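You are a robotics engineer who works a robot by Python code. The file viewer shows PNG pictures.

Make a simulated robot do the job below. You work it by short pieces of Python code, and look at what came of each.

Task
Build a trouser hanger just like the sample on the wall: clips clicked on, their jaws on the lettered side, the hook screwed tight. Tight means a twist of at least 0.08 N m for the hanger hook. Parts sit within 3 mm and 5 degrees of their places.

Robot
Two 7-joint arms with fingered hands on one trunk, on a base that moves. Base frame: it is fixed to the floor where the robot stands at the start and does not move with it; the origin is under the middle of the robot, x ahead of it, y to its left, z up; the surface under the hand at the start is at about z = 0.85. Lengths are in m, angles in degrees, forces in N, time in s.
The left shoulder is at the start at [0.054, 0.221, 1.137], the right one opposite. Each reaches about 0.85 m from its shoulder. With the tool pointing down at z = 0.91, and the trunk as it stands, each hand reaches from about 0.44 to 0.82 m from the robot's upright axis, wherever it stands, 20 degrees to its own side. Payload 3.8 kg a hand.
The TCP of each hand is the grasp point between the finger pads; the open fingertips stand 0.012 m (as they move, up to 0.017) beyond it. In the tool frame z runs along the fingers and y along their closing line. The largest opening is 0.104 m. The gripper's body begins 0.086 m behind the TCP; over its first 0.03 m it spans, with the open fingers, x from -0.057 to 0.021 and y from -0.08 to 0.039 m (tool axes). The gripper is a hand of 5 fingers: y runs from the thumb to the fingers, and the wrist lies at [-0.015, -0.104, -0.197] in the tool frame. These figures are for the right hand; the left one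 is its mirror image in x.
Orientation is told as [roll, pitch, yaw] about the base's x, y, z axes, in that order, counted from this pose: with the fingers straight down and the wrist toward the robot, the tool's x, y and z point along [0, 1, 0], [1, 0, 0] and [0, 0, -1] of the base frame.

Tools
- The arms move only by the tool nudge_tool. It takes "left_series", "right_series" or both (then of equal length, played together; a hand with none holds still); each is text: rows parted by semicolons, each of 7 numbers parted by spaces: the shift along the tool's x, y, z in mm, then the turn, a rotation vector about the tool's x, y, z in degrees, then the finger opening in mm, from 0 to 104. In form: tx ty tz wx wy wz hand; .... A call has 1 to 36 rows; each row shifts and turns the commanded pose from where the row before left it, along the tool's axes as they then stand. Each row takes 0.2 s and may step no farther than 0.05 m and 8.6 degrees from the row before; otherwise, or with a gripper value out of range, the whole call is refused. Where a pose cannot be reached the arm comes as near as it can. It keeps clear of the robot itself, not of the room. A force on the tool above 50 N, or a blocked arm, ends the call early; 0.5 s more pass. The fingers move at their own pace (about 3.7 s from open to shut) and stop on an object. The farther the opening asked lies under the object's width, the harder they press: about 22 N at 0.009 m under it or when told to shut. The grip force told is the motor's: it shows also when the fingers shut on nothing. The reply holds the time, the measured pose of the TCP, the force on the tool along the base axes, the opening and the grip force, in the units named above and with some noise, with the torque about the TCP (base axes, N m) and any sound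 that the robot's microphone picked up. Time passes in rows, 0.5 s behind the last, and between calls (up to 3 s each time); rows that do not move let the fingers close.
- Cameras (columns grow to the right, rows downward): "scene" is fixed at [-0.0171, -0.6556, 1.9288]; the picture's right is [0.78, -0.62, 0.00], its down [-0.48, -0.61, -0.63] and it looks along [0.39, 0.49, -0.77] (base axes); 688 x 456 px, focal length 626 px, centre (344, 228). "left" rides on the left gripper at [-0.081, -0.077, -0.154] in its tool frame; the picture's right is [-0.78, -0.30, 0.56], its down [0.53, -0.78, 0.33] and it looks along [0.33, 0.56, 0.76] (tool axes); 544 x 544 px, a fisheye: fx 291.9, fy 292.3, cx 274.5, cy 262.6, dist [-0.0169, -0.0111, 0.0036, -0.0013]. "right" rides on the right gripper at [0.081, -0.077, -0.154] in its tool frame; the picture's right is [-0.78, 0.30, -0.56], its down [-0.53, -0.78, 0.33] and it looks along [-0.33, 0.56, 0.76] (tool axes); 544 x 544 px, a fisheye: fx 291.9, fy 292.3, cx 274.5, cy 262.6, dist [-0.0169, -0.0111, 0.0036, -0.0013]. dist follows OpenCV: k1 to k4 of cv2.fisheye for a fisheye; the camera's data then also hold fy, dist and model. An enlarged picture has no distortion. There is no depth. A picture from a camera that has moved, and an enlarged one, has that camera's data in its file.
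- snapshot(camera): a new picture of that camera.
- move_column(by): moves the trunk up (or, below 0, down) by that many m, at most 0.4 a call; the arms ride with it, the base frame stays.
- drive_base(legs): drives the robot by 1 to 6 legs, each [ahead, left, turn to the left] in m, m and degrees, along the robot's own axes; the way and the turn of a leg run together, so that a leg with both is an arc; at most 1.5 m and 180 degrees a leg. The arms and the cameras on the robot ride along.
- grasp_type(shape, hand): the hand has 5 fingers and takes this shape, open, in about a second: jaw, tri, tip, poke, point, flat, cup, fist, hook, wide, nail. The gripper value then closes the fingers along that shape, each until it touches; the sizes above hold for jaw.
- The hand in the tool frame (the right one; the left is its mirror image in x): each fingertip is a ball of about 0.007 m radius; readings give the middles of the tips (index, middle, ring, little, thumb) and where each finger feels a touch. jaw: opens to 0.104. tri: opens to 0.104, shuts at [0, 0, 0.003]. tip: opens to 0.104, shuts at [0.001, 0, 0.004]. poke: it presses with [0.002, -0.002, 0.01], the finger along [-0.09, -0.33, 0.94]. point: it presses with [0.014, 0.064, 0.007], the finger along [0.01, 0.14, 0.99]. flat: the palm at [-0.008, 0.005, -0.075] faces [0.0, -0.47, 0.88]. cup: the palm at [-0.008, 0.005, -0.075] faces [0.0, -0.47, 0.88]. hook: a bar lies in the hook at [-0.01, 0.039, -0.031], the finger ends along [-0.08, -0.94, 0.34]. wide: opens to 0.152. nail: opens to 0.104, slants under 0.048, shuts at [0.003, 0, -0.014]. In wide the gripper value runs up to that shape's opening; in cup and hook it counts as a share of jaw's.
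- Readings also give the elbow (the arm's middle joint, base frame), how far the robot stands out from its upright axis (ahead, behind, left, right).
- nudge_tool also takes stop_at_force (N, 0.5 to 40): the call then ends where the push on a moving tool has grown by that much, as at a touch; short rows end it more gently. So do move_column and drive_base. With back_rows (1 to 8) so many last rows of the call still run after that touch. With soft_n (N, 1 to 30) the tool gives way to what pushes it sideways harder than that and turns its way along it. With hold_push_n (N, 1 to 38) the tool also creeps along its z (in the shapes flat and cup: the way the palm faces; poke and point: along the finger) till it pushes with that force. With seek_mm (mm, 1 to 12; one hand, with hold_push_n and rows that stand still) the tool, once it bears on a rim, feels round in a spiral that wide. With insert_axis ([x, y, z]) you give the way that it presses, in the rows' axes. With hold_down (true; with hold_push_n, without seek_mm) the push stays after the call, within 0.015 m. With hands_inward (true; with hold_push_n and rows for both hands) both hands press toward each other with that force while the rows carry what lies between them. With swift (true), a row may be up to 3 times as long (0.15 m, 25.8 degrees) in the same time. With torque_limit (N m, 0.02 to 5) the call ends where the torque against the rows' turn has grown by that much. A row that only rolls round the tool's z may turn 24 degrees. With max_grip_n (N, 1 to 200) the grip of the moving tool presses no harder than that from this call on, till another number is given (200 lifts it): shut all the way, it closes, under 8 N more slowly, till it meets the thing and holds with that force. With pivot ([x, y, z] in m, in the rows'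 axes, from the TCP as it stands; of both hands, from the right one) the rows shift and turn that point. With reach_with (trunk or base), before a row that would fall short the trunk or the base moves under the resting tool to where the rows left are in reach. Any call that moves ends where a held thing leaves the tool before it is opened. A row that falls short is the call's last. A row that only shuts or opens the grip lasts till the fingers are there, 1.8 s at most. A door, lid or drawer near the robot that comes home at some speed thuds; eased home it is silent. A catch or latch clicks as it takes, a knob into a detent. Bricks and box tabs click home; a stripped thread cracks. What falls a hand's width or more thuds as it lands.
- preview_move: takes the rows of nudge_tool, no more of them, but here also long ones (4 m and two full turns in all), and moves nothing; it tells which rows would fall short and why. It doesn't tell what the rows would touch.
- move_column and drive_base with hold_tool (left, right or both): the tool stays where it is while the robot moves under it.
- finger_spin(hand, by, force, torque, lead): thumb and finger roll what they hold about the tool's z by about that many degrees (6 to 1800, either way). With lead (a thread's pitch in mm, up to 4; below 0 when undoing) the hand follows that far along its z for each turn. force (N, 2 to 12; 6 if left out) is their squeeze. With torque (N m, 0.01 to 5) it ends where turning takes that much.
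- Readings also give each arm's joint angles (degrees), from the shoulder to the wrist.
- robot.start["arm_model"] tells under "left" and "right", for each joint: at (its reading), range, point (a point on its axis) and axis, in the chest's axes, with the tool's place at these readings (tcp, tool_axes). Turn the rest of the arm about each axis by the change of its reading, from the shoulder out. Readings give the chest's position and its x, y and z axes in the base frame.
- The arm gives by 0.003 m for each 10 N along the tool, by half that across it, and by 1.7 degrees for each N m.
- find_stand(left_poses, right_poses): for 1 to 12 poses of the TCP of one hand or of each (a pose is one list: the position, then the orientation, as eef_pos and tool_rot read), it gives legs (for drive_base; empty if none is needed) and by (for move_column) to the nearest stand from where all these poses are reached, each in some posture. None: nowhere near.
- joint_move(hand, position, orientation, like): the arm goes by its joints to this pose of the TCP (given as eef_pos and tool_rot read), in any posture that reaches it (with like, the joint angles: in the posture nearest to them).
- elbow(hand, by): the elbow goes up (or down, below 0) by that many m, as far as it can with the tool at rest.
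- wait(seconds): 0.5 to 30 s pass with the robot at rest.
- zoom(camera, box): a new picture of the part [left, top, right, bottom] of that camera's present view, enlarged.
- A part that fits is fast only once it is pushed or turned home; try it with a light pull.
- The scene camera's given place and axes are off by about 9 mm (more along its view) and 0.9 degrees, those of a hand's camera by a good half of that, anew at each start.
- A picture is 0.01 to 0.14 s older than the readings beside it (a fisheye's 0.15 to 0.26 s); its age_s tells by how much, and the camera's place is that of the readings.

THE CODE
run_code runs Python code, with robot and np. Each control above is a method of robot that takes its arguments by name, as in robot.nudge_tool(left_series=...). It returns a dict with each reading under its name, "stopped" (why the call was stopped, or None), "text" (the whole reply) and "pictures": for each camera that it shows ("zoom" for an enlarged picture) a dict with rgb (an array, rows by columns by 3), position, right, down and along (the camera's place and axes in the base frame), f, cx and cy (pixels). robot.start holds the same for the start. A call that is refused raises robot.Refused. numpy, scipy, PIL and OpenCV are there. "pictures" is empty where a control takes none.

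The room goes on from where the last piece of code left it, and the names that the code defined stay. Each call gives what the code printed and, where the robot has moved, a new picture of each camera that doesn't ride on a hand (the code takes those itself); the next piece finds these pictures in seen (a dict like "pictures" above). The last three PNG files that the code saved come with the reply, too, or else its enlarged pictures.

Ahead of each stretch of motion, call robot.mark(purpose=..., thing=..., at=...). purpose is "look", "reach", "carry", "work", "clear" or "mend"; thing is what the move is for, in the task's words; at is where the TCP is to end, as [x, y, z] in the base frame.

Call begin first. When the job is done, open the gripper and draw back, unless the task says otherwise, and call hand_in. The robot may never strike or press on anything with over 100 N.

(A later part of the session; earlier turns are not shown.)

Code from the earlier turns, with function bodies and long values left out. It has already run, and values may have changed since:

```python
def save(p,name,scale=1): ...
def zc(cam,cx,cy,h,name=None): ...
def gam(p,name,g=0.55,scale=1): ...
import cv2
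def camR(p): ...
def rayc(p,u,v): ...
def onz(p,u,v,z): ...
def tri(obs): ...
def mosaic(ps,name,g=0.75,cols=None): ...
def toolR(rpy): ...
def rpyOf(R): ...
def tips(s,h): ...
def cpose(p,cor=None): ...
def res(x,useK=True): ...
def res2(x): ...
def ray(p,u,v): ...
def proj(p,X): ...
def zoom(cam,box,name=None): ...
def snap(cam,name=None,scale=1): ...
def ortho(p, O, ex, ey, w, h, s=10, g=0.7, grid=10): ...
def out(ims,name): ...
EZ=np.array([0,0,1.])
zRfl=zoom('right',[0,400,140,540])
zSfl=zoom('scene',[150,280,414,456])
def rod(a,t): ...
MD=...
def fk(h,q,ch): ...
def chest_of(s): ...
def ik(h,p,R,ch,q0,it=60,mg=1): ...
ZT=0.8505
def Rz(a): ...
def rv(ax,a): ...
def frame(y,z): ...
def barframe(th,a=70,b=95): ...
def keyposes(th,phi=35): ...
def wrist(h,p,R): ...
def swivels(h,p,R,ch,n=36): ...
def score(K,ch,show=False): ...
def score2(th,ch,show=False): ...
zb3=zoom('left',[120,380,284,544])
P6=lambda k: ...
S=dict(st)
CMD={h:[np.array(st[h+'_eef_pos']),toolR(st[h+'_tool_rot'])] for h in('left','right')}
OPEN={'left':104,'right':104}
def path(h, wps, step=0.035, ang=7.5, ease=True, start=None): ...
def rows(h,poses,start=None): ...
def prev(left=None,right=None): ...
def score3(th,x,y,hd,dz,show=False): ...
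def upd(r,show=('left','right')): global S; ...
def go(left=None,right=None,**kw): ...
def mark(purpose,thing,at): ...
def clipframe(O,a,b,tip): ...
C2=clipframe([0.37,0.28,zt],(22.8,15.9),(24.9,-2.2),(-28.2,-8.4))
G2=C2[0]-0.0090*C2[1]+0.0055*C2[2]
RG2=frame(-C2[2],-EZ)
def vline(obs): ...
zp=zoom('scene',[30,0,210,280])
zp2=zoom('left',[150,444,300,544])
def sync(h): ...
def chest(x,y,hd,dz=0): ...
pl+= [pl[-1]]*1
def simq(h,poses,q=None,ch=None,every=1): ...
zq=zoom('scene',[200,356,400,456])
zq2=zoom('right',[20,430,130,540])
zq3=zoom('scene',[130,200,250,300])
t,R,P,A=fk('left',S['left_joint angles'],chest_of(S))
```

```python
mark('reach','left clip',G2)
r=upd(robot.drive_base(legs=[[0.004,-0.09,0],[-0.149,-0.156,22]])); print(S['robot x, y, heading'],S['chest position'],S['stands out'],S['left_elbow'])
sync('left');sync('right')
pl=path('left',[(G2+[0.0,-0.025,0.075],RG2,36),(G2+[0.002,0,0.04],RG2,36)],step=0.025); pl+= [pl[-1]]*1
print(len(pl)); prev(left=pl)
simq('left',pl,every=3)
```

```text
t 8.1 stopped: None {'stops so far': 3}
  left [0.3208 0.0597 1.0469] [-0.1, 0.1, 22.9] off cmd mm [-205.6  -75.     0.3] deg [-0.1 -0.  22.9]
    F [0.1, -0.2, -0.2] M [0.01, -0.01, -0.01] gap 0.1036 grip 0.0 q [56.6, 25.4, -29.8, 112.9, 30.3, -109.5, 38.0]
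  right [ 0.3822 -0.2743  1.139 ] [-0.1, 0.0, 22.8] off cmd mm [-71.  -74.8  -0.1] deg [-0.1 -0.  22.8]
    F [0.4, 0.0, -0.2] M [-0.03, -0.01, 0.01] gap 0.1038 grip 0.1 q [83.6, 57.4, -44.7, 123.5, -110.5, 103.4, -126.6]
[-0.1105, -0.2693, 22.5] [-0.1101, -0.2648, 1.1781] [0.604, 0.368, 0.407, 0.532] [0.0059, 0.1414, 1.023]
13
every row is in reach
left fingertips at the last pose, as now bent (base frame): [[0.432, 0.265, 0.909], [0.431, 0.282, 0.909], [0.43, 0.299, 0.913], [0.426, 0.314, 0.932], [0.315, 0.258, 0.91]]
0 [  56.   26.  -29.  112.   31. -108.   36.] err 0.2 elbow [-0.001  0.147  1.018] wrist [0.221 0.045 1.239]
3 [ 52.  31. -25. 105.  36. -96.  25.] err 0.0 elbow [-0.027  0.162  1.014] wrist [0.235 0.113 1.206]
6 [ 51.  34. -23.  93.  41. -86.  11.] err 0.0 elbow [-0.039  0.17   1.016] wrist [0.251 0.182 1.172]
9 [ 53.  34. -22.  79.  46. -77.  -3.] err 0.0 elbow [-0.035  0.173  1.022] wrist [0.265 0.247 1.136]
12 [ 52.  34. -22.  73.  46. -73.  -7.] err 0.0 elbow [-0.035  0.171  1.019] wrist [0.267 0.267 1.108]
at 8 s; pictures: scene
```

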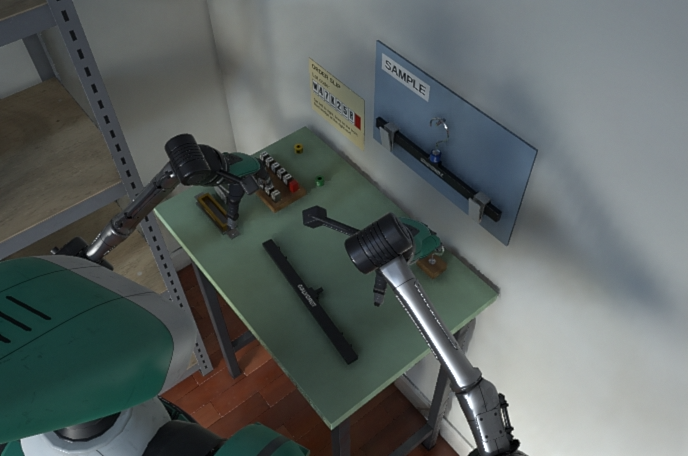

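```python
S2=snap('scene'); print('post foot',onz(S2,203,374,0),onz(S2,213,369,0))
BC=np.array([0.3456,-0.0715,ZT+0.006]); Br=np.array([-0.102,-0.9948,0]); Bu=np.array([0.9948,-0.102,0])
GB=BC+0.1385*Br; GB[2]=ZT+0.014; RGB=frame(Bu/np.linalg.norm(Bu),-EZ)
K=keyposes(35); c,rr,ff=barframe(35); print(c)
up=lambda k,d:(K[k][1]+d*EZ,K[k][2],40)
seqR=[(GB+0.04*EZ,RGB,40),(GB,RGB,40),up('R2',0),(K['R2'][1]+0.06*rr+0.03*ff,K['R2'][2],40),(np.array([0.42,-0.3,0.98]),toolR([20,-40,10]),40),up('R3',0.06),up('R3',0),up('R3',0.08),up('R4',0.07),up('R4',0),up('R4',0.08),
 (np.array([0.6144,-0.058,0.92]),toolR([30,0,-10]),40),(np.array([0.6144,-0.058,0.866]),toolR([30,0,-10]),40)]
prev(right=seqR)
q=None;st_=None
for w in seqR+[(c+0.065*EZ,toolR([30,0,55]),40),up('R7',0),up('S95',0)]:
    q=simq('right',path('right',[w],start=st_),q,every=100); st_=w[:2]
seqL=[(G2,RG2,30),(G2+0.08*EZ,RG2,30),up('L2',0.07),up('L2',0)]
prev(left=seqL); q=None;st_=None
for w in seqL:
    q=simq('left',path('left',[w],start=st_),q,every=100); st_=w[:2]
```

```text
post foot [0.1859 0.3773 0.    ] [0.2214 0.3719 0.    ]
[ 0.2669 -0.2256  0.8505]
right hand would fall short: row 3, 4, 5, 6 (row 3: joint 3, 5 at its end (1 is at the shoulder); short by 0.095 m and 71.0 degrees; another posture of the arm reaches the last pose; with reach_with the robot looks for a place from which the rows are in reach)
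right fingertips at the last pose, as now bent (base frame): [[0.673, -0.063, 0.867], [0.672, -0.078, 0.857], [0.669, -0.094, 0.852], [0.663, -0.116, 0.861], [0.557, -0.049, 0.865]]
0 [  82.   57.  -46.  125. -113.  103. -123.] err 0.0 elbow [ 0.264 -0.602  1.151] wrist [ 0.287 -0.321  1.322]
8 [  64.   42.  -72.  127. -149.  109.  -82.] err 0.0 elbow [ 0.267 -0.537  1.056] wrist [ 0.226 -0.214  1.102]
0 [  62.   43.  -74.  126. -151.  106.  -81.] err 0.0 elbow [ 0.264 -0.539  1.05 ] wrist [ 0.226 -0.214  1.082]
1 [  61.   43.  -76.  125. -154.  104.  -80.] err 0.0 elbow [ 0.26  -0.541  1.044] wrist [ 0.226 -0.214  1.062]
0 [  60.   45.  -78.  127. -158.  103.  -79.] err 0.0 elbow [ 0.257 -0.551  1.045] wrist [ 0.215 -0.224  1.055]
3 [ 114.   31. -146.  137. -163.   92.  -30.] err 1.4 elbow [ 0.299 -0.478  1.231] wrist [ 0.163 -0.286  1.   ]
4 [ 112.   26. -146.  136. -163.  100.  -28.] err 21.7 elbow [ 0.301 -0.455  1.223] wrist [ 0.149 -0.281  0.988]
5 [ 109.   22. -146.  135. -163.  108.  -25.] err 41.5 elbow [ 0.302 -0.433  1.21 ] wrist [ 0.135 -0.276  0.974]
6 [ 107.   19. -146.  133. -163.  114.  -23.] err 61.1 elbow [ 0.302 -0.417  1.199] wrist [ 0.126 -0.272  0.962]
7 [ 107.   19. -146.  133. -163.  114.  -24.] err 83.5 elbow [ 0.302 -0.418  1.202] wrist [ 0.13  -0.27   0.963]
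8 [ 108.   19. -146.  133. -163.  114.  -24.] err 107.8 elbow [ 0.302 -0.418  1.205] wrist [ 0.134 -0.268  0.964]
9 [ 108.   19. -146.  132. -163.  114.  -25.] err 133.1 elbow [ 0.301 -0.418  1.208] wrist [ 0.138 -0.266  0.966]
10 [ 109.   19. -146.  132. -163.  114.  -25.] err 158.8 elbow [ 0.301 -0.419  1.211] wrist [ 0.143 -0.264  0.967]
11 [ 109.   19. -146.  131. -163.  114.  -26.] err 184.8 elbow [ 0.301 -0.42   1.213] wrist [ 0.147 -0.263  0.968]
12 [ 110.   19. -146.  131. -163.  114.  -26.] err 211.0 elbow [ 0.3   -0.421  1.216] wrist [ 0.152 -0.261  0.969]
13 [ 110.   19. -146.  131. -163.  114.  -26.] err 224.1 elbow [ 0.3   -0.421  1.217] wrist [ 0.154 -0.26   0.97 ]
0 [ 110.   22. -146.  131. -163.  114.  -26.] err 231.0 elbow [ 0.302 -0.434  1.215] wrist [ 0.159 -0.265  0.971]
1 [ 109.   27. -146.  131. -163.  114.  -26.] err 244.8 elbow [ 0.303 -0.458  1.21 ] wrist [ 0.171 -0.275  0.97 ]
2 [ 109.   29. -146.  130. -163.  114.  -26.] err 251.6 elbow [ 0.303 -0.47   1.206] wrist [ 0.178 -0.28   0.968]
0 [ 111.   29. -146.  132. -163.  114.  -27.] err 237.6 elbow [ 0.302 -0.471  1.215] wrist [ 0.174 -0.281  0.979]
1 [ 114.   29. -146.  135. -163.  114.  -28.] err 210.0 elbow [ 0.299 -0.473  1.229] wrist [ 0.168 -0.282  0.995]
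2 [ 116.   30. -146.  137. -163.  114.  -28.] err 183.4 elbow [ 0.297 -0.474  1.241] wrist [ 0.164 -0.283  1.007]
3 [ 119.   30. -146.  139. -163.  114.  -28.] err 158.6 elbow [ 0.295 -0.475  1.25 ] wrist [ 0.161 -0.284  1.017]
4 [ 120.   29. -146.  140. -163.  114.  -28.] err 137.1 elbow [ 0.292 -0.475  1.258] wrist [ 0.16  -0.284  1.025]
5 [ 133.  127. -146.  140. -163.   14. -125.] err 64.6 elbow [-0.002 -0.723  1.058] wrist [ 0.243 -0.503  1.048]
6 [ 137.  115. -146.  141. -163.   28. -111.] err 54.5 elbow [ 0.058 -0.73   1.087] wrist [ 0.26  -0.47   1.083]
7 [ 139.  105. -146.  141. -163.   35. -101.] err 47.3 elbow [ 0.098 -0.728  1.116] wrist [ 0.268 -0.447  1.101]
0 [ 139.   91. -146.  138. -163.   42.  -86.] err 48.4 elbow [ 0.147 -0.714  1.163] wrist [ 0.28  -0.417  1.112]
1 [   0.   -2.    9.  134. -163.   55. -171.] err 15.1 elbow [ 0.007 -0.451  0.881] wrist [ 0.279 -0.387  1.054]
2 [  14.   55.  -17.  128. -163.   55. -106.] err 33.5 elbow [ 0.12  -0.589  0.937] wrist [ 0.315 -0.366  1.08 ]
3 [ 122.   53. -136.  122. -163.   55.  -43.] err 10.6 elbow [ 0.264 -0.588  1.238] wrist [ 0.32  -0.304  1.082]
7 [ 113.   34. -128.   93. -135.   42.  -42.] err 0.0 elbow [ 0.298 -0.488  1.231] wrist [ 0.406 -0.215  1.082]
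0 [ 111.   33. -128.   92. -137.   42.  -40.] err 0.0 elbow [ 0.3   -0.485  1.222] wrist [ 0.406 -0.215  1.067]
2 [ 105.   32. -128.   89. -144.   40.  -35.] err 0.0 elbow [ 0.304 -0.475  1.196] wrist [ 0.406 -0.215  1.022]
0 [ 107.   32. -128.   90. -142.   41.  -37.] err 0.0 elbow [ 0.303 -0.478  1.204] wrist [ 0.406 -0.215  1.035]
3 [ 116.   34. -128.   94. -132.   43.  -44.] err 0.0 elbow [ 0.295 -0.491  1.242] wrist [ 0.406 -0.215  1.102]
0 [ 118.   34. -129.   96. -131.   44.  -47.] err 0.0 elbow [ 0.293 -0.494  1.248] wrist [ 0.399 -0.217  1.105]
14 [ 133.   18. -146.  141. -130.   94.  -89.] err 0.0 elbow [ 0.264 -0.43   1.323] wrist [ 0.158 -0.261  1.06 ]
0 [ 130.   19. -146.  139. -132.   95.  -88.] err 0.0 elbow [ 0.272 -0.429  1.308] wrist [ 0.158 -0.261  1.048]
3 [ 115.   20. -146.  133. -142.  101.  -88.] err 0.0 elbow [ 0.297 -0.427  1.238] wrist [ 0.158 -0.261  0.99 ]
0 [ 117.   21. -145.  135. -140.  101.  -89.] err 0.0 elbow [ 0.295 -0.433  1.249] wrist [ 0.158 -0.261  1.003]
3 [ 128.   27. -141.  141. -134.  100.  -96.] err 0.0 elbow [ 0.278 -0.468  1.297] wrist [ 0.158 -0.261  1.07 ]
0 [ 128.   28. -140.  139. -134.   98.  -96.] err 0.0 elbow [ 0.278 -0.474  1.296] wrist [ 0.172 -0.254  1.075]
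13 [  97.   19. -110.   56. -118.   41.  -79.] err 0.0 elbow [ 0.301 -0.405  1.167] wrist [ 0.492 -0.15   1.083]
0 [  96.   18. -110.   55. -119.   39.  -78.] err 0.0 elbow [ 0.3   -0.402  1.16 ] wrist [ 0.492 -0.15   1.07 ]
2 [  91.   16. -111.   50. -121.   36.  -76.] err 0.0 elbow [ 0.296 -0.391  1.138] wrist [ 0.492 -0.15   1.029]
0 [  93.   20. -112.   58. -123.   35.  -75.] err 0.0 elbow [ 0.301 -0.413  1.146] wrist [ 0.482 -0.162  1.031]
12 [ 126.   73. -140.  131.  -80.   23. -159.] err 0.0 elbow [ 0.211 -0.667  1.205] wrist [ 0.298 -0.375  1.079]
0 [ 127.   71. -140.  130.  -84.   23. -153.] err 0.0 elbow [ 0.217 -0.66   1.212] wrist [ 0.306 -0.37   1.084]
10 [ 118.   21. -134.   68.  -95.   51. -105.] err 0.0 elbow [ 0.292 -0.427  1.257] wrist [ 0.491 -0.188  1.147]
0 [ 120.   23. -134.   73.  -96.   50. -105.] err 0.0 elbow [ 0.291 -0.441  1.264] wrist [ 0.479 -0.197  1.148]
10 [ 124.   65. -120.  127.  -90.   43. -171.] err 5.7 elbow [ 0.237 -0.633  1.229] wrist [ 0.314 -0.318  1.172]
11 [ 133.   63. -129.  132.  -90.   40. -171.] err 18.6 elbow [ 0.231 -0.633  1.249] wrist [ 0.287 -0.317  1.173]
12 [ 149.   57. -144.  137.  -88.   32. -171.] err 31.1 elbow [ 0.224 -0.636  1.263] wrist [ 0.261 -0.32   1.175]
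13 [ 151.   64. -146.  139.  -92.   38. -171.] err 64.5 elbow [ 0.211 -0.663  1.225] wrist [ 0.26  -0.342  1.175]
every row is in reach
left fingertips at the last pose, as now bent (base frame): [[0.236, -0.087, 0.871], [0.237, -0.087, 0.854], [0.235, -0.083, 0.837], [0.222, -0.069, 0.822], [0.139, -0.153, 0.865]]
0 [  55.   27.  -29.  112.   31. -107.   36.] err 0.0 elbow [-0.005  0.148  1.016] wrist [0.222 0.048 1.233]
8 [ 49.  34. -23.  72.  47. -68.  -8.] err 0.0 elbow [-0.043  0.168  1.008] wrist [0.265 0.267 1.068]
0 [ 50.  34. -23.  73.  47. -69.  -8.] err 0.2 elbow [-0.042  0.17   1.012] wrist [0.265 0.267 1.082]
3 [ 56.  35. -23.  75.  48. -77.  -6.] err 0.2 elbow [-0.032  0.179  1.034] wrist [0.265 0.267 1.148]
0 [ 53.  36. -21.  79.  50. -77.  -3.] err 0.0 elbow [-0.042  0.179  1.025] wrist [0.253 0.262 1.145]
13 [-37.   4.  -7. 135.  86. -33.   2.] err 0.0 elbow [-0.331 -0.1    0.942] wrist [-0.013 -0.016  0.92 ]
0 [-37.   4.  -7. 133.  89. -33.  -1.] err 0.0 elbow [-0.33  -0.101  0.941] wrist [-0.013 -0.016  0.908]
3 [-35.   0.  -5. 121. 100. -37. -16.] err 0.0 elbow [-0.316 -0.114  0.935] wrist [-0.013 -0.016  0.849]
at 8 s; pictures: scene
```

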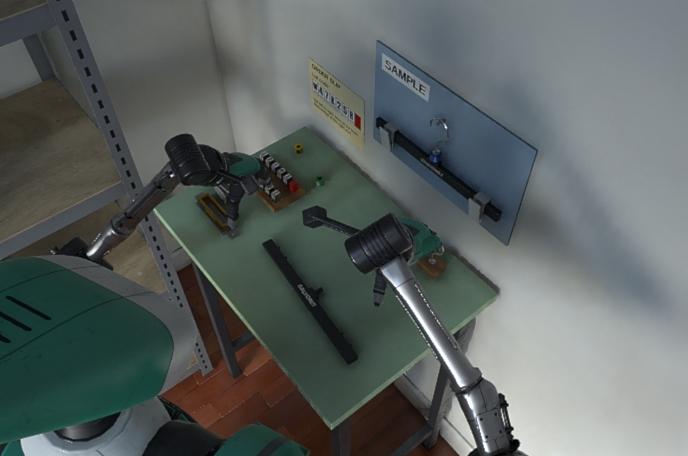

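```python
def ikn(h,p,R,ch,q0,n=4):
    rg=MD[h]['rg']; q,e,P=ik(h,p,R,ch,q0)
    for _ in range(n):
        t,Rt,P,A=fk(h,q,ch); J=np.vstack([np.cross(A,t-P).T,0.2*A.T]); nv=np.linalg.svd(J)[2][-1]
        x=(q-rg.mean(1))/(np.ptp(rg,axis=1)/2); g=(x**5+0.05*x)/(np.ptp(rg,axis=1)/2); g[3]=0
        q,e,P=ik(h,p,R,ch,q-nv*np.clip(2000*(nv@g),-2,2))
    return q,e,P
def simseq(h,seq,q,start=None,ch=None):
    ch=ch or chest_of(S); st_=start
    for k,w in enumerate(seq):
        em=0
        for p,R,g in path(h,[w],start=st_):
            q,e,P=ikn(h,p,R,ch,q); em=max(em,e)
        st_=w[:2]; print(k,np.round(q),'maxerr %.1f'%(em*1000),'elbow',P[3].round(3),'wrist',P[5].round(3))
    return q
qn,e,P=ikn('right',GB+0.09*EZ,RGB,chest_of(S),[64,42,-72,127,31,-109,98],30); print(qn,e,P[3])
seq=seqR+[(c+0.065*EZ,toolR([30,0,55]),40),up('R7',0),up('S95',0)]
q=simseq('right',seq,qn,start=(GB+0.09*EZ,RGB))
q=simseq('right',[(c+0.13*EZ,toolR([0,0,y]),10) for y in (120,160,120,80,40,0,-30)],q,start=seq[-1][:2],ch=chest(-0.11,-0.269,22.7,0.16))
```

```text
[100.2328  44.4597 -97.7984 128.8932  54.7323 -98.8079 112.0154] 0.0001505221550710595 [ 0.2938 -0.5342  1.1853]
0 [  96.   43. -103.  127.   48.  -95.  115.] maxerr 0.0 elbow [ 0.295 -0.529  1.164] wrist [ 0.226 -0.214  1.102]
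1 [  89.   43. -103.  125.   41.  -94.  115.] maxerr 0.1 elbow [ 0.293 -0.527  1.136] wrist [ 0.226 -0.214  1.062]
2 [  16.   61.  -76.   97. -112.  -93.  152.] maxerr 0.2 elbow [ 0.139 -0.664  1.014] wrist [ 0.193 -0.464  0.757]
3 [   9.   67.  -69.   94. -113.  -96.  160.] maxerr 0.0 elbow [ 0.127 -0.686  1.037] wrist [ 0.203 -0.531  0.757]
4 [ 23.  89. -45. 141. -23. -50. 119.] maxerr 0.1 elbow [ 0.15  -0.712  1.158] wrist [ 0.241 -0.414  1.051]
5 [ 50.  28. -42.  93.  19. -69.  89.] maxerr 0.2 elbow [ 0.244 -0.488  0.997] wrist [ 0.406 -0.215  1.082]
6 [ 46.  27. -44.  89.  14. -62.  91.] maxerr 0.0 elbow [ 0.229 -0.489  0.979] wrist [ 0.406 -0.215  1.022]
7 [ 52.  28. -41.  94.  20. -72.  88.] maxerr 0.0 elbow [ 0.248 -0.486  1.003] wrist [ 0.406 -0.215  1.102]
8 [ 104.   43. -123.  141.   28. -114.   66.] maxerr 0.2 elbow [ 0.294 -0.531  1.19 ] wrist [ 0.158 -0.261  1.06 ]
9 [  87.   43. -121.  133.   13. -114.   65.] maxerr 0.1 elbow [ 0.29  -0.532  1.123] wrist [ 0.158 -0.261  0.99 ]
10 [ 107.   43. -123.  141.   30. -114.   66.] maxerr 0.1 elbow [ 0.293 -0.532  1.2  ] wrist [ 0.158 -0.261  1.07 ]
11 [ 76.  18. -68.  56.  37. -54.  86.] maxerr 0.1 elbow [ 0.288 -0.409  1.087] wrist [ 0.492 -0.15   1.083]
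12 [ 71.  15. -66.  50.  32. -48.  86.] maxerr 0.0 elbow [ 0.277 -0.397  1.062] wrist [ 0.492 -0.15   1.029]
13 [ 45.  76. -55. 131.  87. -41.  22.] maxerr 0.1 elbow [ 0.185 -0.682  1.113] wrist [ 0.298 -0.375  1.079]
14 [ 80.  27. -67.  68.  39. -79.  60.] maxerr 0.0 elbow [ 0.298 -0.453  1.11 ] wrist [ 0.491 -0.188  1.147]
15 [ 67.  68. -58. 132.  92. -64. -12.] maxerr 0.1 elbow [ 0.227 -0.647  1.123] wrist [ 0.291 -0.328  1.178]
0 [ 52.  55. -66. 110.  96. -65. -53.] maxerr 0.0 elbow [ 0.212 -0.615  1.193] wrist [ 0.332 -0.308  1.178]
1 [ 62.  42. -73.  94. 106. -87. -89.] maxerr 0.2 elbow [ 0.243 -0.55   1.198] wrist [ 0.37  -0.247  1.178]
2 [ 54.  55. -68. 110.  97. -64. -54.] maxerr 0.2 elbow [ 0.214 -0.615  1.198] wrist [ 0.332 -0.308  1.178]
3 [ 45.  62. -64. 125.  64. -52.   2.] maxerr 0.0 elbow [ 0.188 -0.651  1.198] wrist [ 0.264 -0.331  1.178]
4 [ 37.  56. -62. 134.  28. -73.  55.] maxerr 0.0 elbow [ 0.182 -0.633  1.163] wrist [ 0.197 -0.304  1.178]
5 [  43.   41.  -70.  130.   17. -105.   93.] maxerr 0.2 elbow [ 0.202 -0.565  1.135] wrist [ 0.162 -0.241  1.178]
6 [  75.   33.  -99.  120.   47. -111.  139.] maxerr 0.1 elbow [ 0.265 -0.497  1.232] wrist [ 0.169 -0.186  1.178]
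at 8 s; pictures: none, as the robot has not moved
```

```python
mark('reach','left clip',G2)
CMD['left'][0]+=np.array([0.0015,0.0005,0.001])
pl=path('left',[(G2+[0.0,-0.025,0.07],RG2,36),(G2+[0.002,0,0.035],RG2,36)],step=0.025); pl+= [pl[-1]]*1
r=go(left=pl); print(S['left_fingertips'])
def zat(cam,X,half,name=None,p=None):
    p=p or snap(cam); u,v=proj(p,np.array(X))[0]; H,W=p['rgb'].shape[:2]
    hx=half*W/H
    u=np.clip(u,hx,W-hx); v=np.clip(v,half,H-half)
    return zoom(cam,[int(u-hx),int(v-half),int(u+hx),int(v+half)],name)
def G(p,g=0.65): return (255*(p['rgb']/255.)**g).astype(np.uint8)
def dots(p,Xs,im=None,col=(255,0,0),rad=None):
    im=G(p) if im is None else im; im=np.ascontiguousarray(im)
    for X,(u,v) in zip(np.atleast_2d(Xs),proj(p,Xs)):
        if abs(u)<5000 and abs(v)<5000:
            cv2.circle(im,(int(round(u)),int(round(v))),2,col,-1)
            if rad:
                o,_=cpose(p); d=X-o; d/=np.linalg.norm(d); a=np.cross(d,[0.1,0.2,1]); a/=np.linalg.norm(a); b=np.cross(d,a)
                t=np.linspace(0,2*np.pi,40)[:,None]; cv2.polylines(im,[proj(p,X+rad*(np.cos(t)*a+np.sin(t)*b)).round().astype(np.int32)],True,col,1)
    return im
def lines(p,Ls,im=None,col=(255,255,0)):
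    im=G(p) if im is None else im; im=np.ascontiguousarray(im)
    for L in Ls: cv2.polylines(im,[(proj(p,np.array(L))*16).round().astype(np.int32)],False,col,1,cv2.LINE_AA,4)
    return im
CP=[[(0,9.1),(0,-9.1),(-23.7,-9.1),(-23.7,-7.8),(-21,-6.4),(-4,-6.4),(-4,6.4),(-49.5,6.4),(-53.7,7.8),(-53.7,9.1),(0,9.1)],[(-53.7,9.3),(1.9,19.9),(1.4,22.6),(-54.1,12.2),(-53.7,9.3)]]
def clipL(C,both=True):
    o,u,f=C; r=np.cross(u,f); Ls=[]
    for d in ((0,0.026) if both else (0,)):
        for pl_ in CP: Ls.append([o+a/1000*u+b/1000*f+d*r for a,b in pl_])
    for a,b in [(0,9.1),(0,-9.1),(-23.7,-9.1),(1.4,22.6),(-54.1,12.2)]: Ls.append([o+a/1000*u+b/1000*f+d*r for d in(0,0.026)])
    return Ls
L2p=snap('left'); zl=zat('left',G2+[0,0,0.01],55,p=L2p); zs=zat('scene',G2+[0,0,0.015],30); zr=zat('right',G2+[0,0,.015],25)
out([dots(zl,tips(S,'left'),lines(zl,clipL(C2)),rad=.007),dots(zs,tips(S,'left'),lines(zs,clipL(C2)),rad=.007)],'a.png')
out([G(L2p),G(zl),G(zr)],'b.png')
```

```text
t 11.0 stopped: None {"left joints allow a turn about the tool's z of": [50.0, -110.0], 'stops so far': 3}
  left [0.3745 0.2642 0.9046] [0.3, 0.1, 6.7] off cmd mm [ 2.2 -0.3 -1.4] deg [0.3 0.1 0. ]
    F [-0.8, -0.7, -0.6] M [0.01, -0.02, 0.0] gap 0.0352 grip 0.2 q [51.9, 33.2, -21.8, 72.9, 45.7, -72.2, -7.8]
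[[-0.0063, 0.025, 0.0041], [0.0109, 0.0253, 0.0045], [0.0269, 0.0251, 0.0005], [0.0412, 0.028, -0.0125], [-0.0001, -0.0258, 0.0027]]
at 11 s; pictures: scene, a.png, b.png
```

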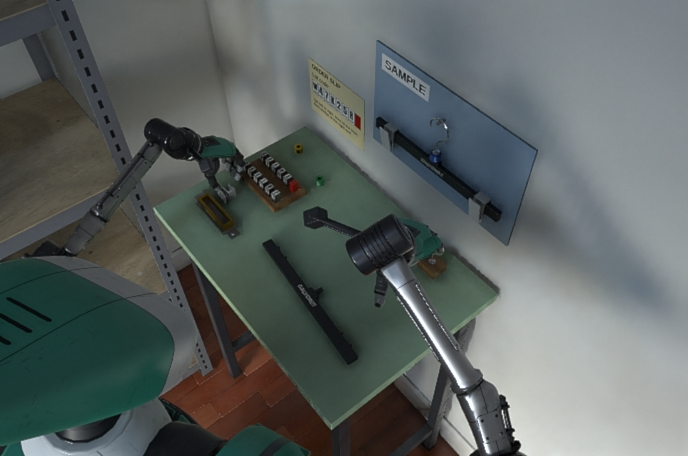

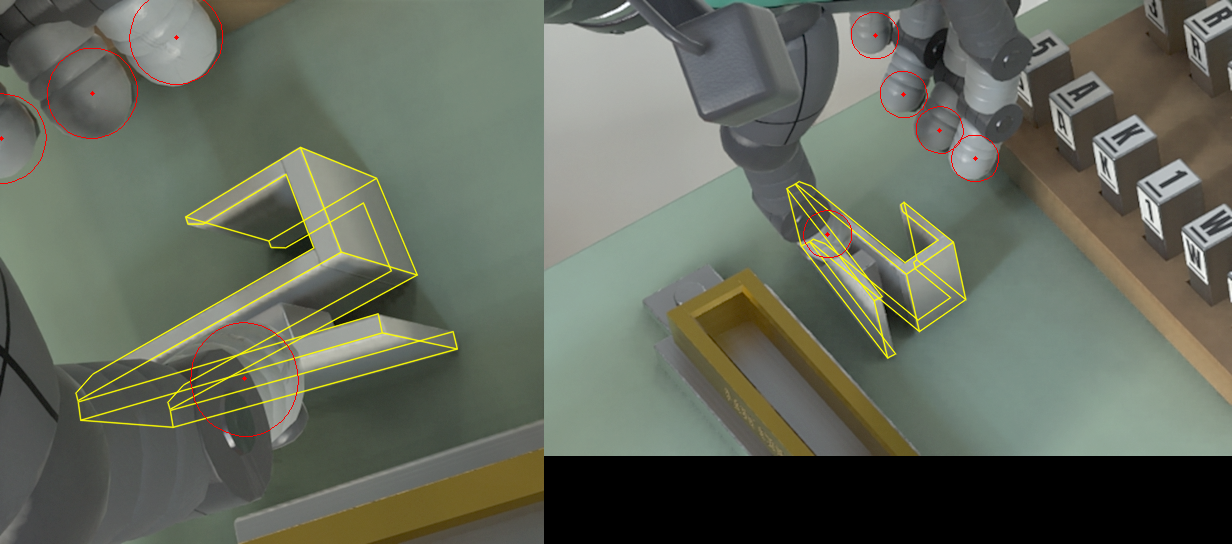

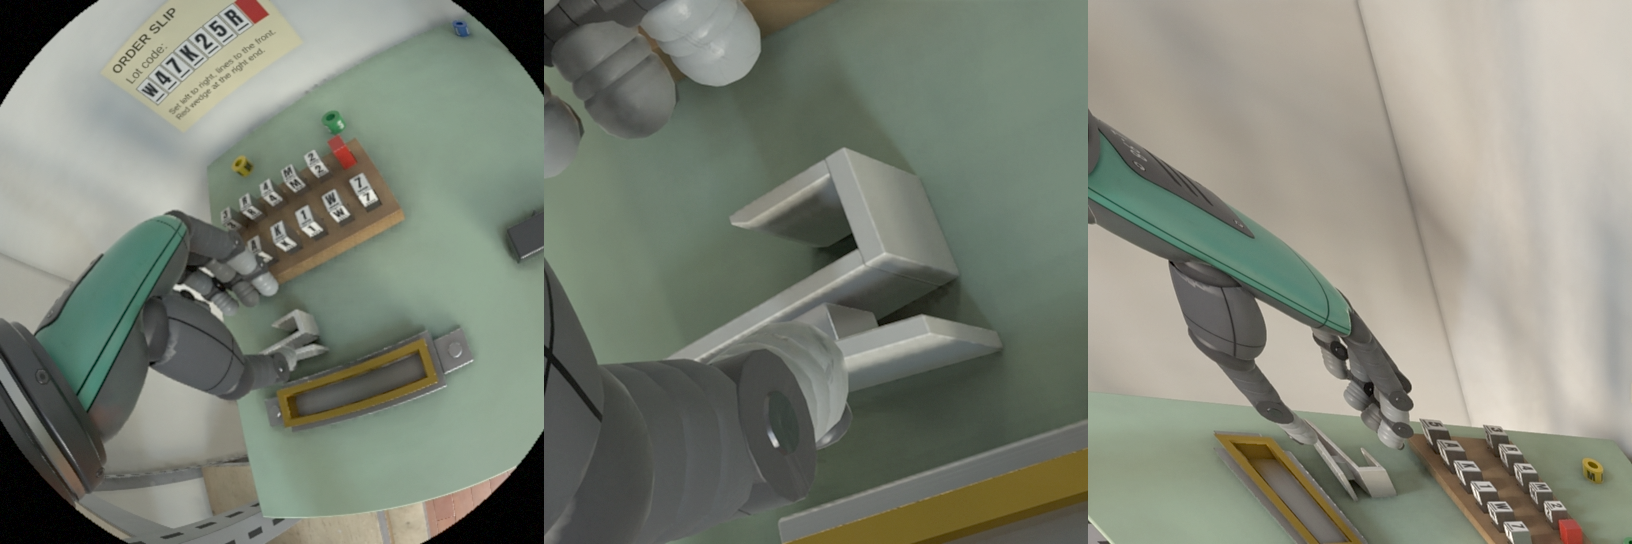

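```python
T=tips(S,'left'); print(T)
zr=zat('right',T[4]+[-0.005,0,0.0],12); zs=zat('scene',T[4],20); zl=zat('left',T[4]+[-0.005,0,0.003],40)
RL=toolR(S['left_tool_rot'])
out([ortho(z_,T[4],RL[:,1],EZ,60,60,9,g=.55) for z_ in (zr,zs,zl)],'a.png')
out([G(zr),G(zs),G(zl)],'b.png')
```

```text
[[0.4001 0.2609 0.9004]
 [0.3983 0.278  0.9001]
 [0.3963 0.2938 0.9042]
 [0.3975 0.3083 0.9173]
 [0.3489 0.2611 0.9019]]
at 11 s; pictures: a.png, b.png
```

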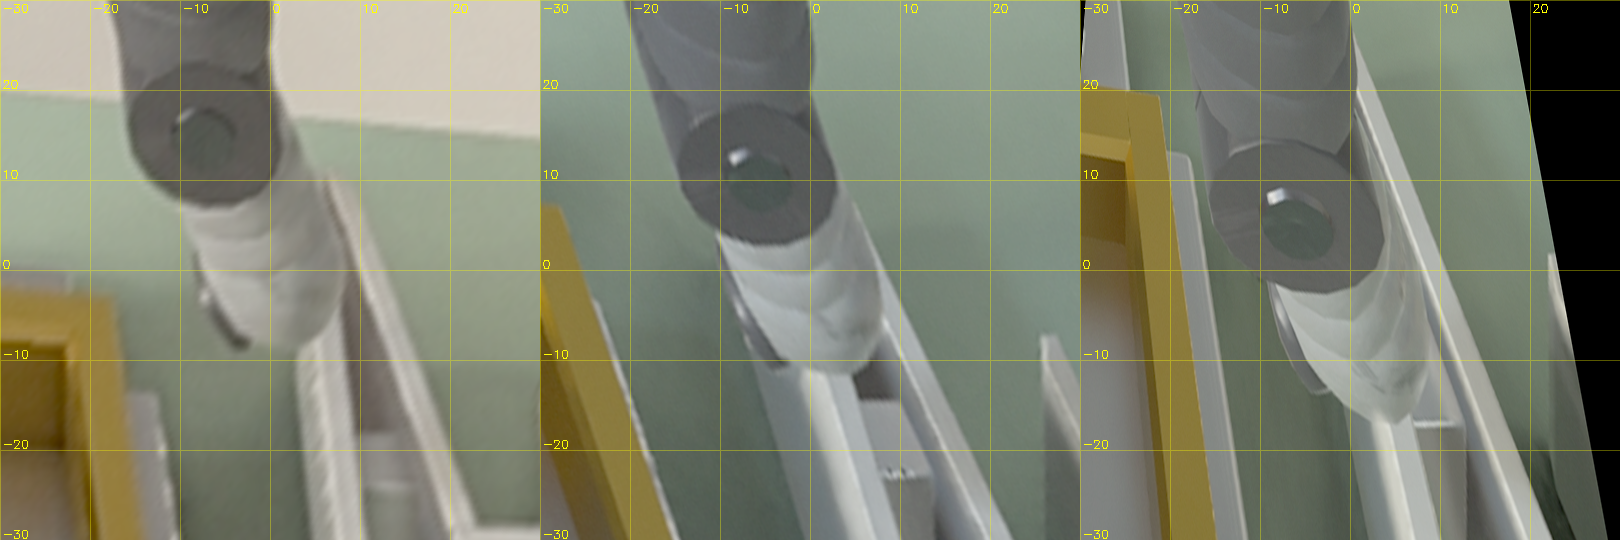

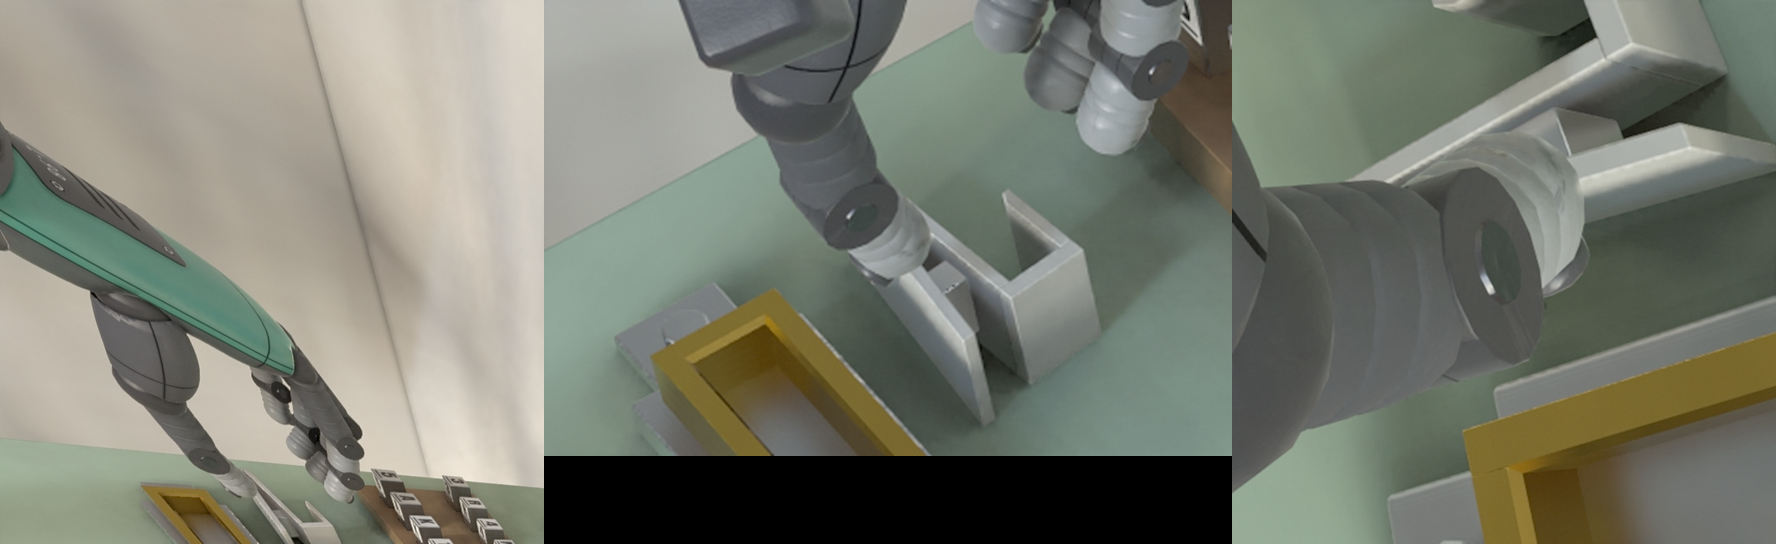

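```python
def hold(h,n=1,g=None): return [(CMD[h][0].copy(),CMD[h][1].copy(),OPEN[h] if g is None else g)]*n
p0=CMD['left'][0].copy(); R_=CMD['left'][1]
pl=path('left',[(p0+[-0.003,0.001,-0.012],R_,36),(p0+[-0.003,0.001,-0.0346],R_,36)],step=0.008,ease=False)
r=go(left=pl,stop_at_force=3)
if not r['stopped']:
    r=go(left=hold('left',3,20)); print(r['text'])
zl=zat('left',G2+[0,0,0.0],55); zs=zat('scene',G2+[0,0,0.005],25)
out([dots(zl,tips(S,'left'),lines(zl,clipL(C2)),rad=.007),dots(zs,tips(S,'left'),lines(zs,clipL(C2)),rad=.007)],'a.png')
```

```text
t 13.0 stopped: None {"left joints allow a turn about the tool's z of": [50.0, -110.0], 'stops so far': 3}
  left [0.3691 0.2649 0.8724] [0.4, 0.0, 6.7] off cmd mm [-0.2 -0.6  1. ] deg [0.4 0.  0. ]
    F [0.4, -0.1, -0.5] M [-0.01, 0.06, -0.04] gap 0.0352 grip 0.0 q [48.6, 33.0, -21.8, 72.1, 45.4, -68.4, -8.8]
t 14.5 stopped: None {'left_mean force': [0.1, -0.07, 0.11], 'left_touch': [[-0.0064, 0.0165, 0.0037], [0.0113, 0.0155, 0.0024], None, None, [-0.0012, -0.0134, 0.0036]], 'right_mean force': [-0.02, 0.05, 0.05], "left joints allow a turn about the tool's z of": [50.0, -110.0], 'stops so far': 3}
  left [0.3687 0.2644 0.8719] [0.4, 0.0, 6.7] off cmd mm [-0.6 -1.1  0.5] deg [0.4 0.  0. ]
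    F [0.0, -0.2, 0.4] M [0.03, -0.02, 0.01] gap 0.0257 grip 15.0 q [48.4, 33.1, -21.7, 72.3, 45.3, -68.4, -8.6]
clock: 14.5
left_eef_pos: [0.3687, 0.2644, 0.8719]
left_tool_rot: [0.4, 0.0, 6.7]
left_contact_force: [0.0, -0.2, 0.4]
left_mean force: [0.1, -0.07, 0.11]
left_moment: [0.03, -0.02, 0.01]
left_finger_gap: 0.0257
left_gripper_force: 15.0
left_shape: jaw
left_fingertips: [[-0.0064, 0.0209, 0.004], [0.0112, 0.0202, 0.0042], [0.0268, 0.015, -0.0006], [0.0415, 0.0179, -0.0113], [-0.0003, -0.0184, 0.002]]
left_touch: [[-0.0064, 0.0165, 0.0037], [0.0113, 0.0155, 0.0024], -, -, [-0.0012, -0.0134, 0.0036]]
left_joint angles: [48.4, 33.1, -21.7, 72.3, 45.3, -68.4, -8.6]
left_elbow: [-0.042, 0.1657, 1.0043]
right_eef_pos: [0.3832, -0.2769, 1.1405]
right_tool_rot: [0.1, 0.0, 22.7]
right_contact_force: [0.5, -0.4, -0.2]
right_mean force: [-0.02, 0.05, 0.05]
right_moment: [0.0, 0.0, -0.01]
right_finger_gap: 0.1038
right_gripper_force: 0.1
right_shape: jaw
right_fingertips: [[0.0061, 0.0585, 0.0032], [-0.0109, 0.0589, 0.0041], [-0.0279, 0.0587, 0.0004], [-0.0428, 0.0564, -0.0188], [0.0001, -0.0594, 0.0023]]
right_joint angles: [83.6, 57.4, -44.7, 123.5, -110.5, 103.4, -126.6]
right_elbow: [0.2667, -0.6038, 1.1583]
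left joints allow a turn about the tool's z of: [50.0, -110.0]
trunk travel left (down, up): [-0.25, 0.206]
robot x, y, heading: [-0.1105, -0.2692, 22.4]
stands out: [0.711, 0.368, 0.441, 0.533]
chest position: [-0.1083, -0.2656, 1.1795]
chest axes: [[0.9165, 0.3837, -0.1127], [-0.3862, 0.9224, 0.0], [0.1039, 0.0435, 0.9936]]
stops so far: 3
at 15 s; pictures: scene, a.png
```

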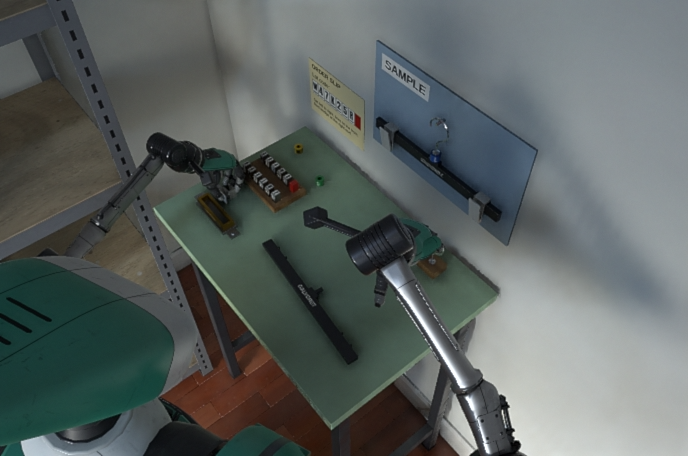

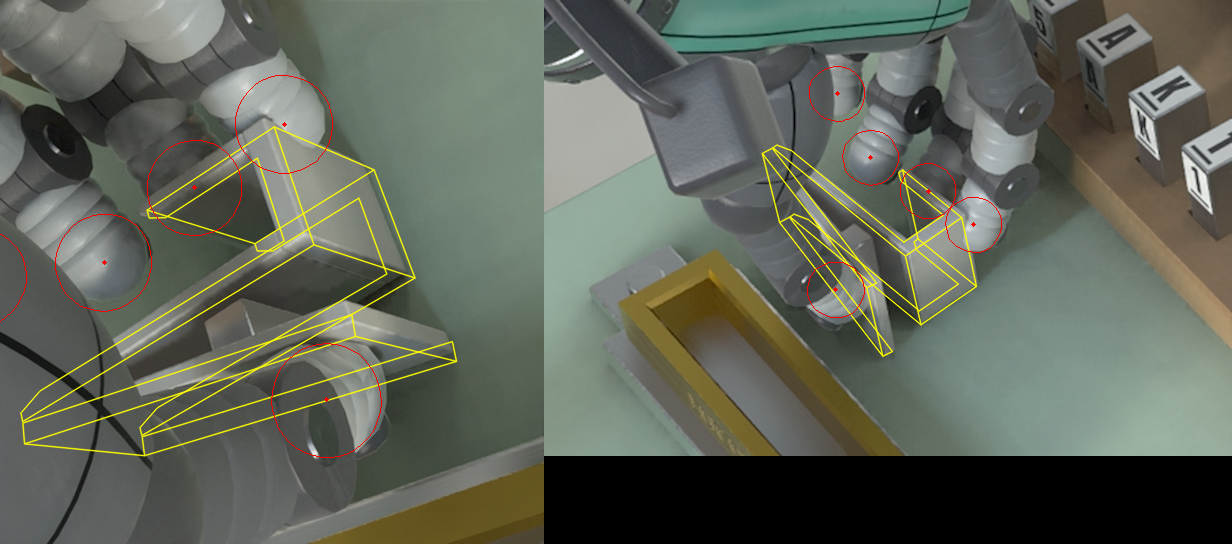

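```python
mark('reach','hanger bar',GB)
r=upd(robot.grasp_type(shape='tri',hand='right'),['right']); print(S['right_fingertips'])
zs=zat('scene',np.array(S['right_eef_pos'])+[0,0,0.03],55); Rp=snap('right')
out([dots(zs,tips(S,'right'),rad=.007),dots(Rp,tips(S,'right'),rad=.007)],'a.png')
```

```text
t 15.4 stopped: None {'left_touch': [[-0.0054, 0.0163, 0.0038], [0.0102, 0.0166, 0.0039], None, None, [-0.0015, -0.0149, 0.0025]], 'stops so far': 3}
  right [ 0.3831 -0.277   1.1406] [0.1, 0.0, 22.7] off cmd mm [ 0.9 -2.7  1.6] deg [ 0.2  0.1 -0.1]
    F [0.2, -0.8, 0.5] M [-0.02, 0.02, -0.05] gap 0.1021 grip 0.1 q [83.6, 57.4, -44.7, 123.5, -110.5, 103.4, -126.6]
[[0.0081, 0.0589, 0.0033], [-0.0094, 0.0588, 0.0037], [-0.025, -0.0065, -0.0513], [-0.0366, -0.0092, -0.0573], [0.0001, -0.0594, 0.0023]]
at 15 s; pictures: scene, a.png
```

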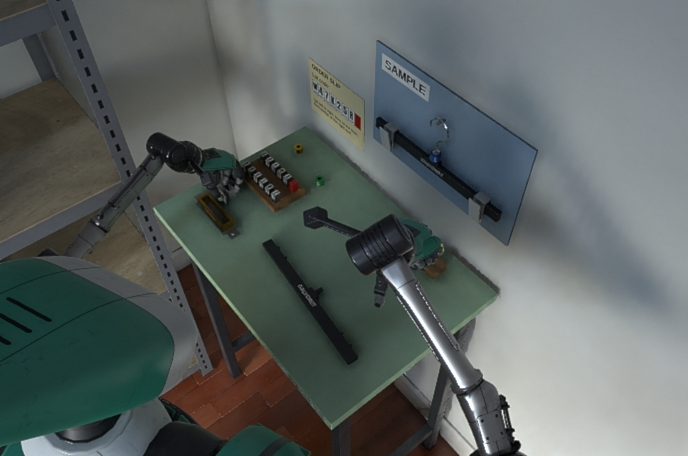

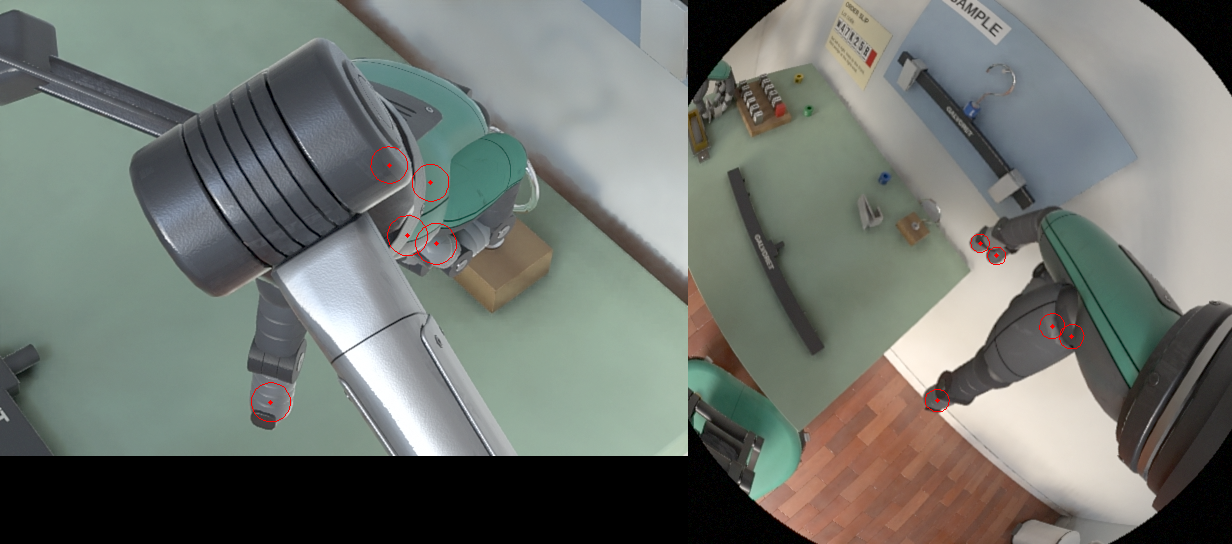

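```python
GB=BC+0.141*Br; GB[2]=ZT+0.0125
mark('reach','hanger bar',GB)
tgt=GB+0.06*EZ
try:
    r=robot.joint_move(hand='right',position=[float(v) for v in tgt],orientation=[float(v) for v in rpyOf(RGB)],like=[75,43,-82,127,37,-104,104])
    CMD['right']=[tgt,RGB]; upd(r)
except robot.Refused as e: print('refused',e)
```

```text
t 20.2 stopped: None {'left_touch': [[-0.0063, 0.0163, 0.0038], [0.0102, 0.0159, 0.0034], None, None, [-0.0012, -0.0149, 0.0024]], 'stops so far': 3}
  left [0.3696 0.265  0.8723] [0.4, 0.0, 6.7] off cmd mm [ 0.3 -0.5  0.9] deg [0.4 0.  0. ]
    F [-0.1, 0.9, 0.7] M [-0.02, 0.0, 0.0] gap 0.0266 grip 16.1 q [48.5, 33.0, -21.8, 72.1, 45.3, -68.3, -8.7]
  right [ 0.3312 -0.212   0.9227] [0.1, 0.0, -5.9] off cmd mm [-0.  -0.2 -0.3] deg [ 0.1 -0.  -0. ]
    F [-0.8, 0.2, 0.1] M [0.0, 0.02, -0.02] gap 0.1016 grip 0.0 q [72.9, 43.7, -77.6, 128.4, 37.9, -107.8, 102.4]
at 20 s; pictures: scene
```

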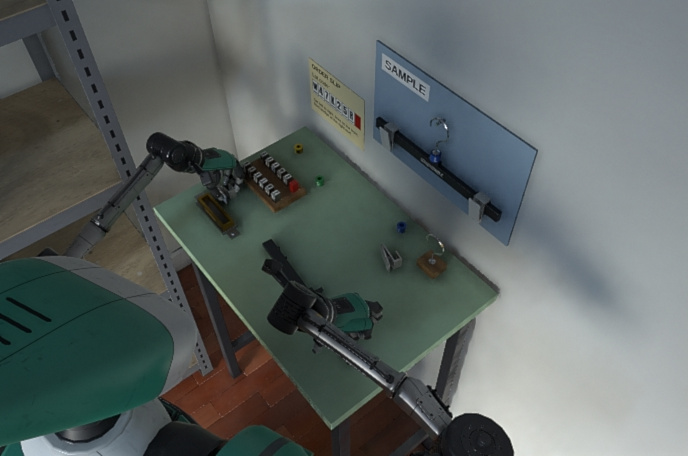

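```python
BH=0.0225; BT=0.012
def barL(B):
    # B: (middle of the lower edge, r, u); f = r x u
    o,r_,u=B; f=np.cross(r_,u); Ls=[]
    P=lambda s,a,b:o+s*r_+a*u+b*f
    for b in (BT/2,-BT/2): Ls.append([P(-.17,0,b),P(0,0,b),P(.17,0,b),P(.17,BH,b),P(0,BH,b),P(-.17,BH,b),P(-.17,0,b)])
    for s in (-.17,.17):
        for a in (0,BH): Ls.append([P(s,a,BT/2),P(s,a,-BT/2)])
    for s in (-.1415,-.1105,.1105,.1415): Ls.append([P(s,BH,.005),P(s,BH+.0045,.005),P(s,BH+.0045,-.005),P(s,BH,-.005)])
    t=np.linspace(0,2*np.pi,25)
    for a in (BH+.008,BH+.024): Ls.append([P(.0047*np.cos(k),a,.0047*np.sin(k)) for k in t])
    return Ls
Bu/=np.linalg.norm(Bu); Br/=np.linalg.norm(Br)
B0=(BC-BH/2*Bu,Br,Bu)
Rp=snap('right'); z1=zat('right',BC+0.138*Br,50,p=Rp); z2=zat('right',BC+0.02*Bu,45,p=Rp)
out([lines(z1,barL(B0),G(z1,.5)),lines(z2,barL(B0),G(z2,.5)),G(Rp)],'a.png')
out([ortho(z1,B0[0]+0.14*Br+0.006*EZ,Br,Bu,80,70,10,g=.5),ortho(z2,B0[0]+0.02*Bu,Br,Bu,60,70,10,g=.5)],'b.png')
zs=zat('scene',np.array(S['right_eef_pos'])+[0,0,0.025],45); out([dots(zs,tips(S,'right'),rad=.007)],'c.png')
for th in (35,45):
    K=keyposes(th); c,rr,ff=barframe(th)
    seqR=[(GB,RGB,40),up('R2',0),(K['R2'][1]+0.06*rr+0.03*ff,K['R2'][2],40),(np.array([0.45,-0.3,0.98]),toolR([20,-40,10]),40),up('R3',0.06),up('R3',0),up('R3',0.08),up('R4',0.06),up('R4',0),up('R4',0.06),(np.array([0.6144,-0.058,0.92]),toolR([30,0,-10]),40)]
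    prev(right=seqR); prev(left=[(G2+0.08*EZ,RG2,30),up('L2',0.07),up('L2',0)])
```

```text
every row is in reach
right fingertips at the last pose, as now bent (base frame): [[0.673, -0.06, 0.922], [0.672, -0.074, 0.912], [0.599, -0.105, 0.955], [0.596, -0.117, 0.955], [0.556, -0.047, 0.918]]
every row is in reach
left fingertips at the last pose, as now bent (base frame): [[0.204, -0.109, 0.87], [0.204, -0.109, 0.853], [0.197, -0.109, 0.837], [0.193, -0.097, 0.822], [0.17, -0.131, 0.865]]
every row is in reach
right fingertips at the last pose, as now bent (base frame): [[0.673, -0.06, 0.922], [0.671, -0.074, 0.912], [0.599, -0.105, 0.955], [0.596, -0.117, 0.955], [0.555, -0.047, 0.918]]
every row is in reach
left fingertips at the last pose, as now bent (base frame): [[0.196, -0.133, 0.87], [0.196, -0.133, 0.853], [0.189, -0.134, 0.837], [0.182, -0.123, 0.822], [0.165, -0.16, 0.865]]
at 20 s; pictures: scene, a.png, b.png, c.png
```

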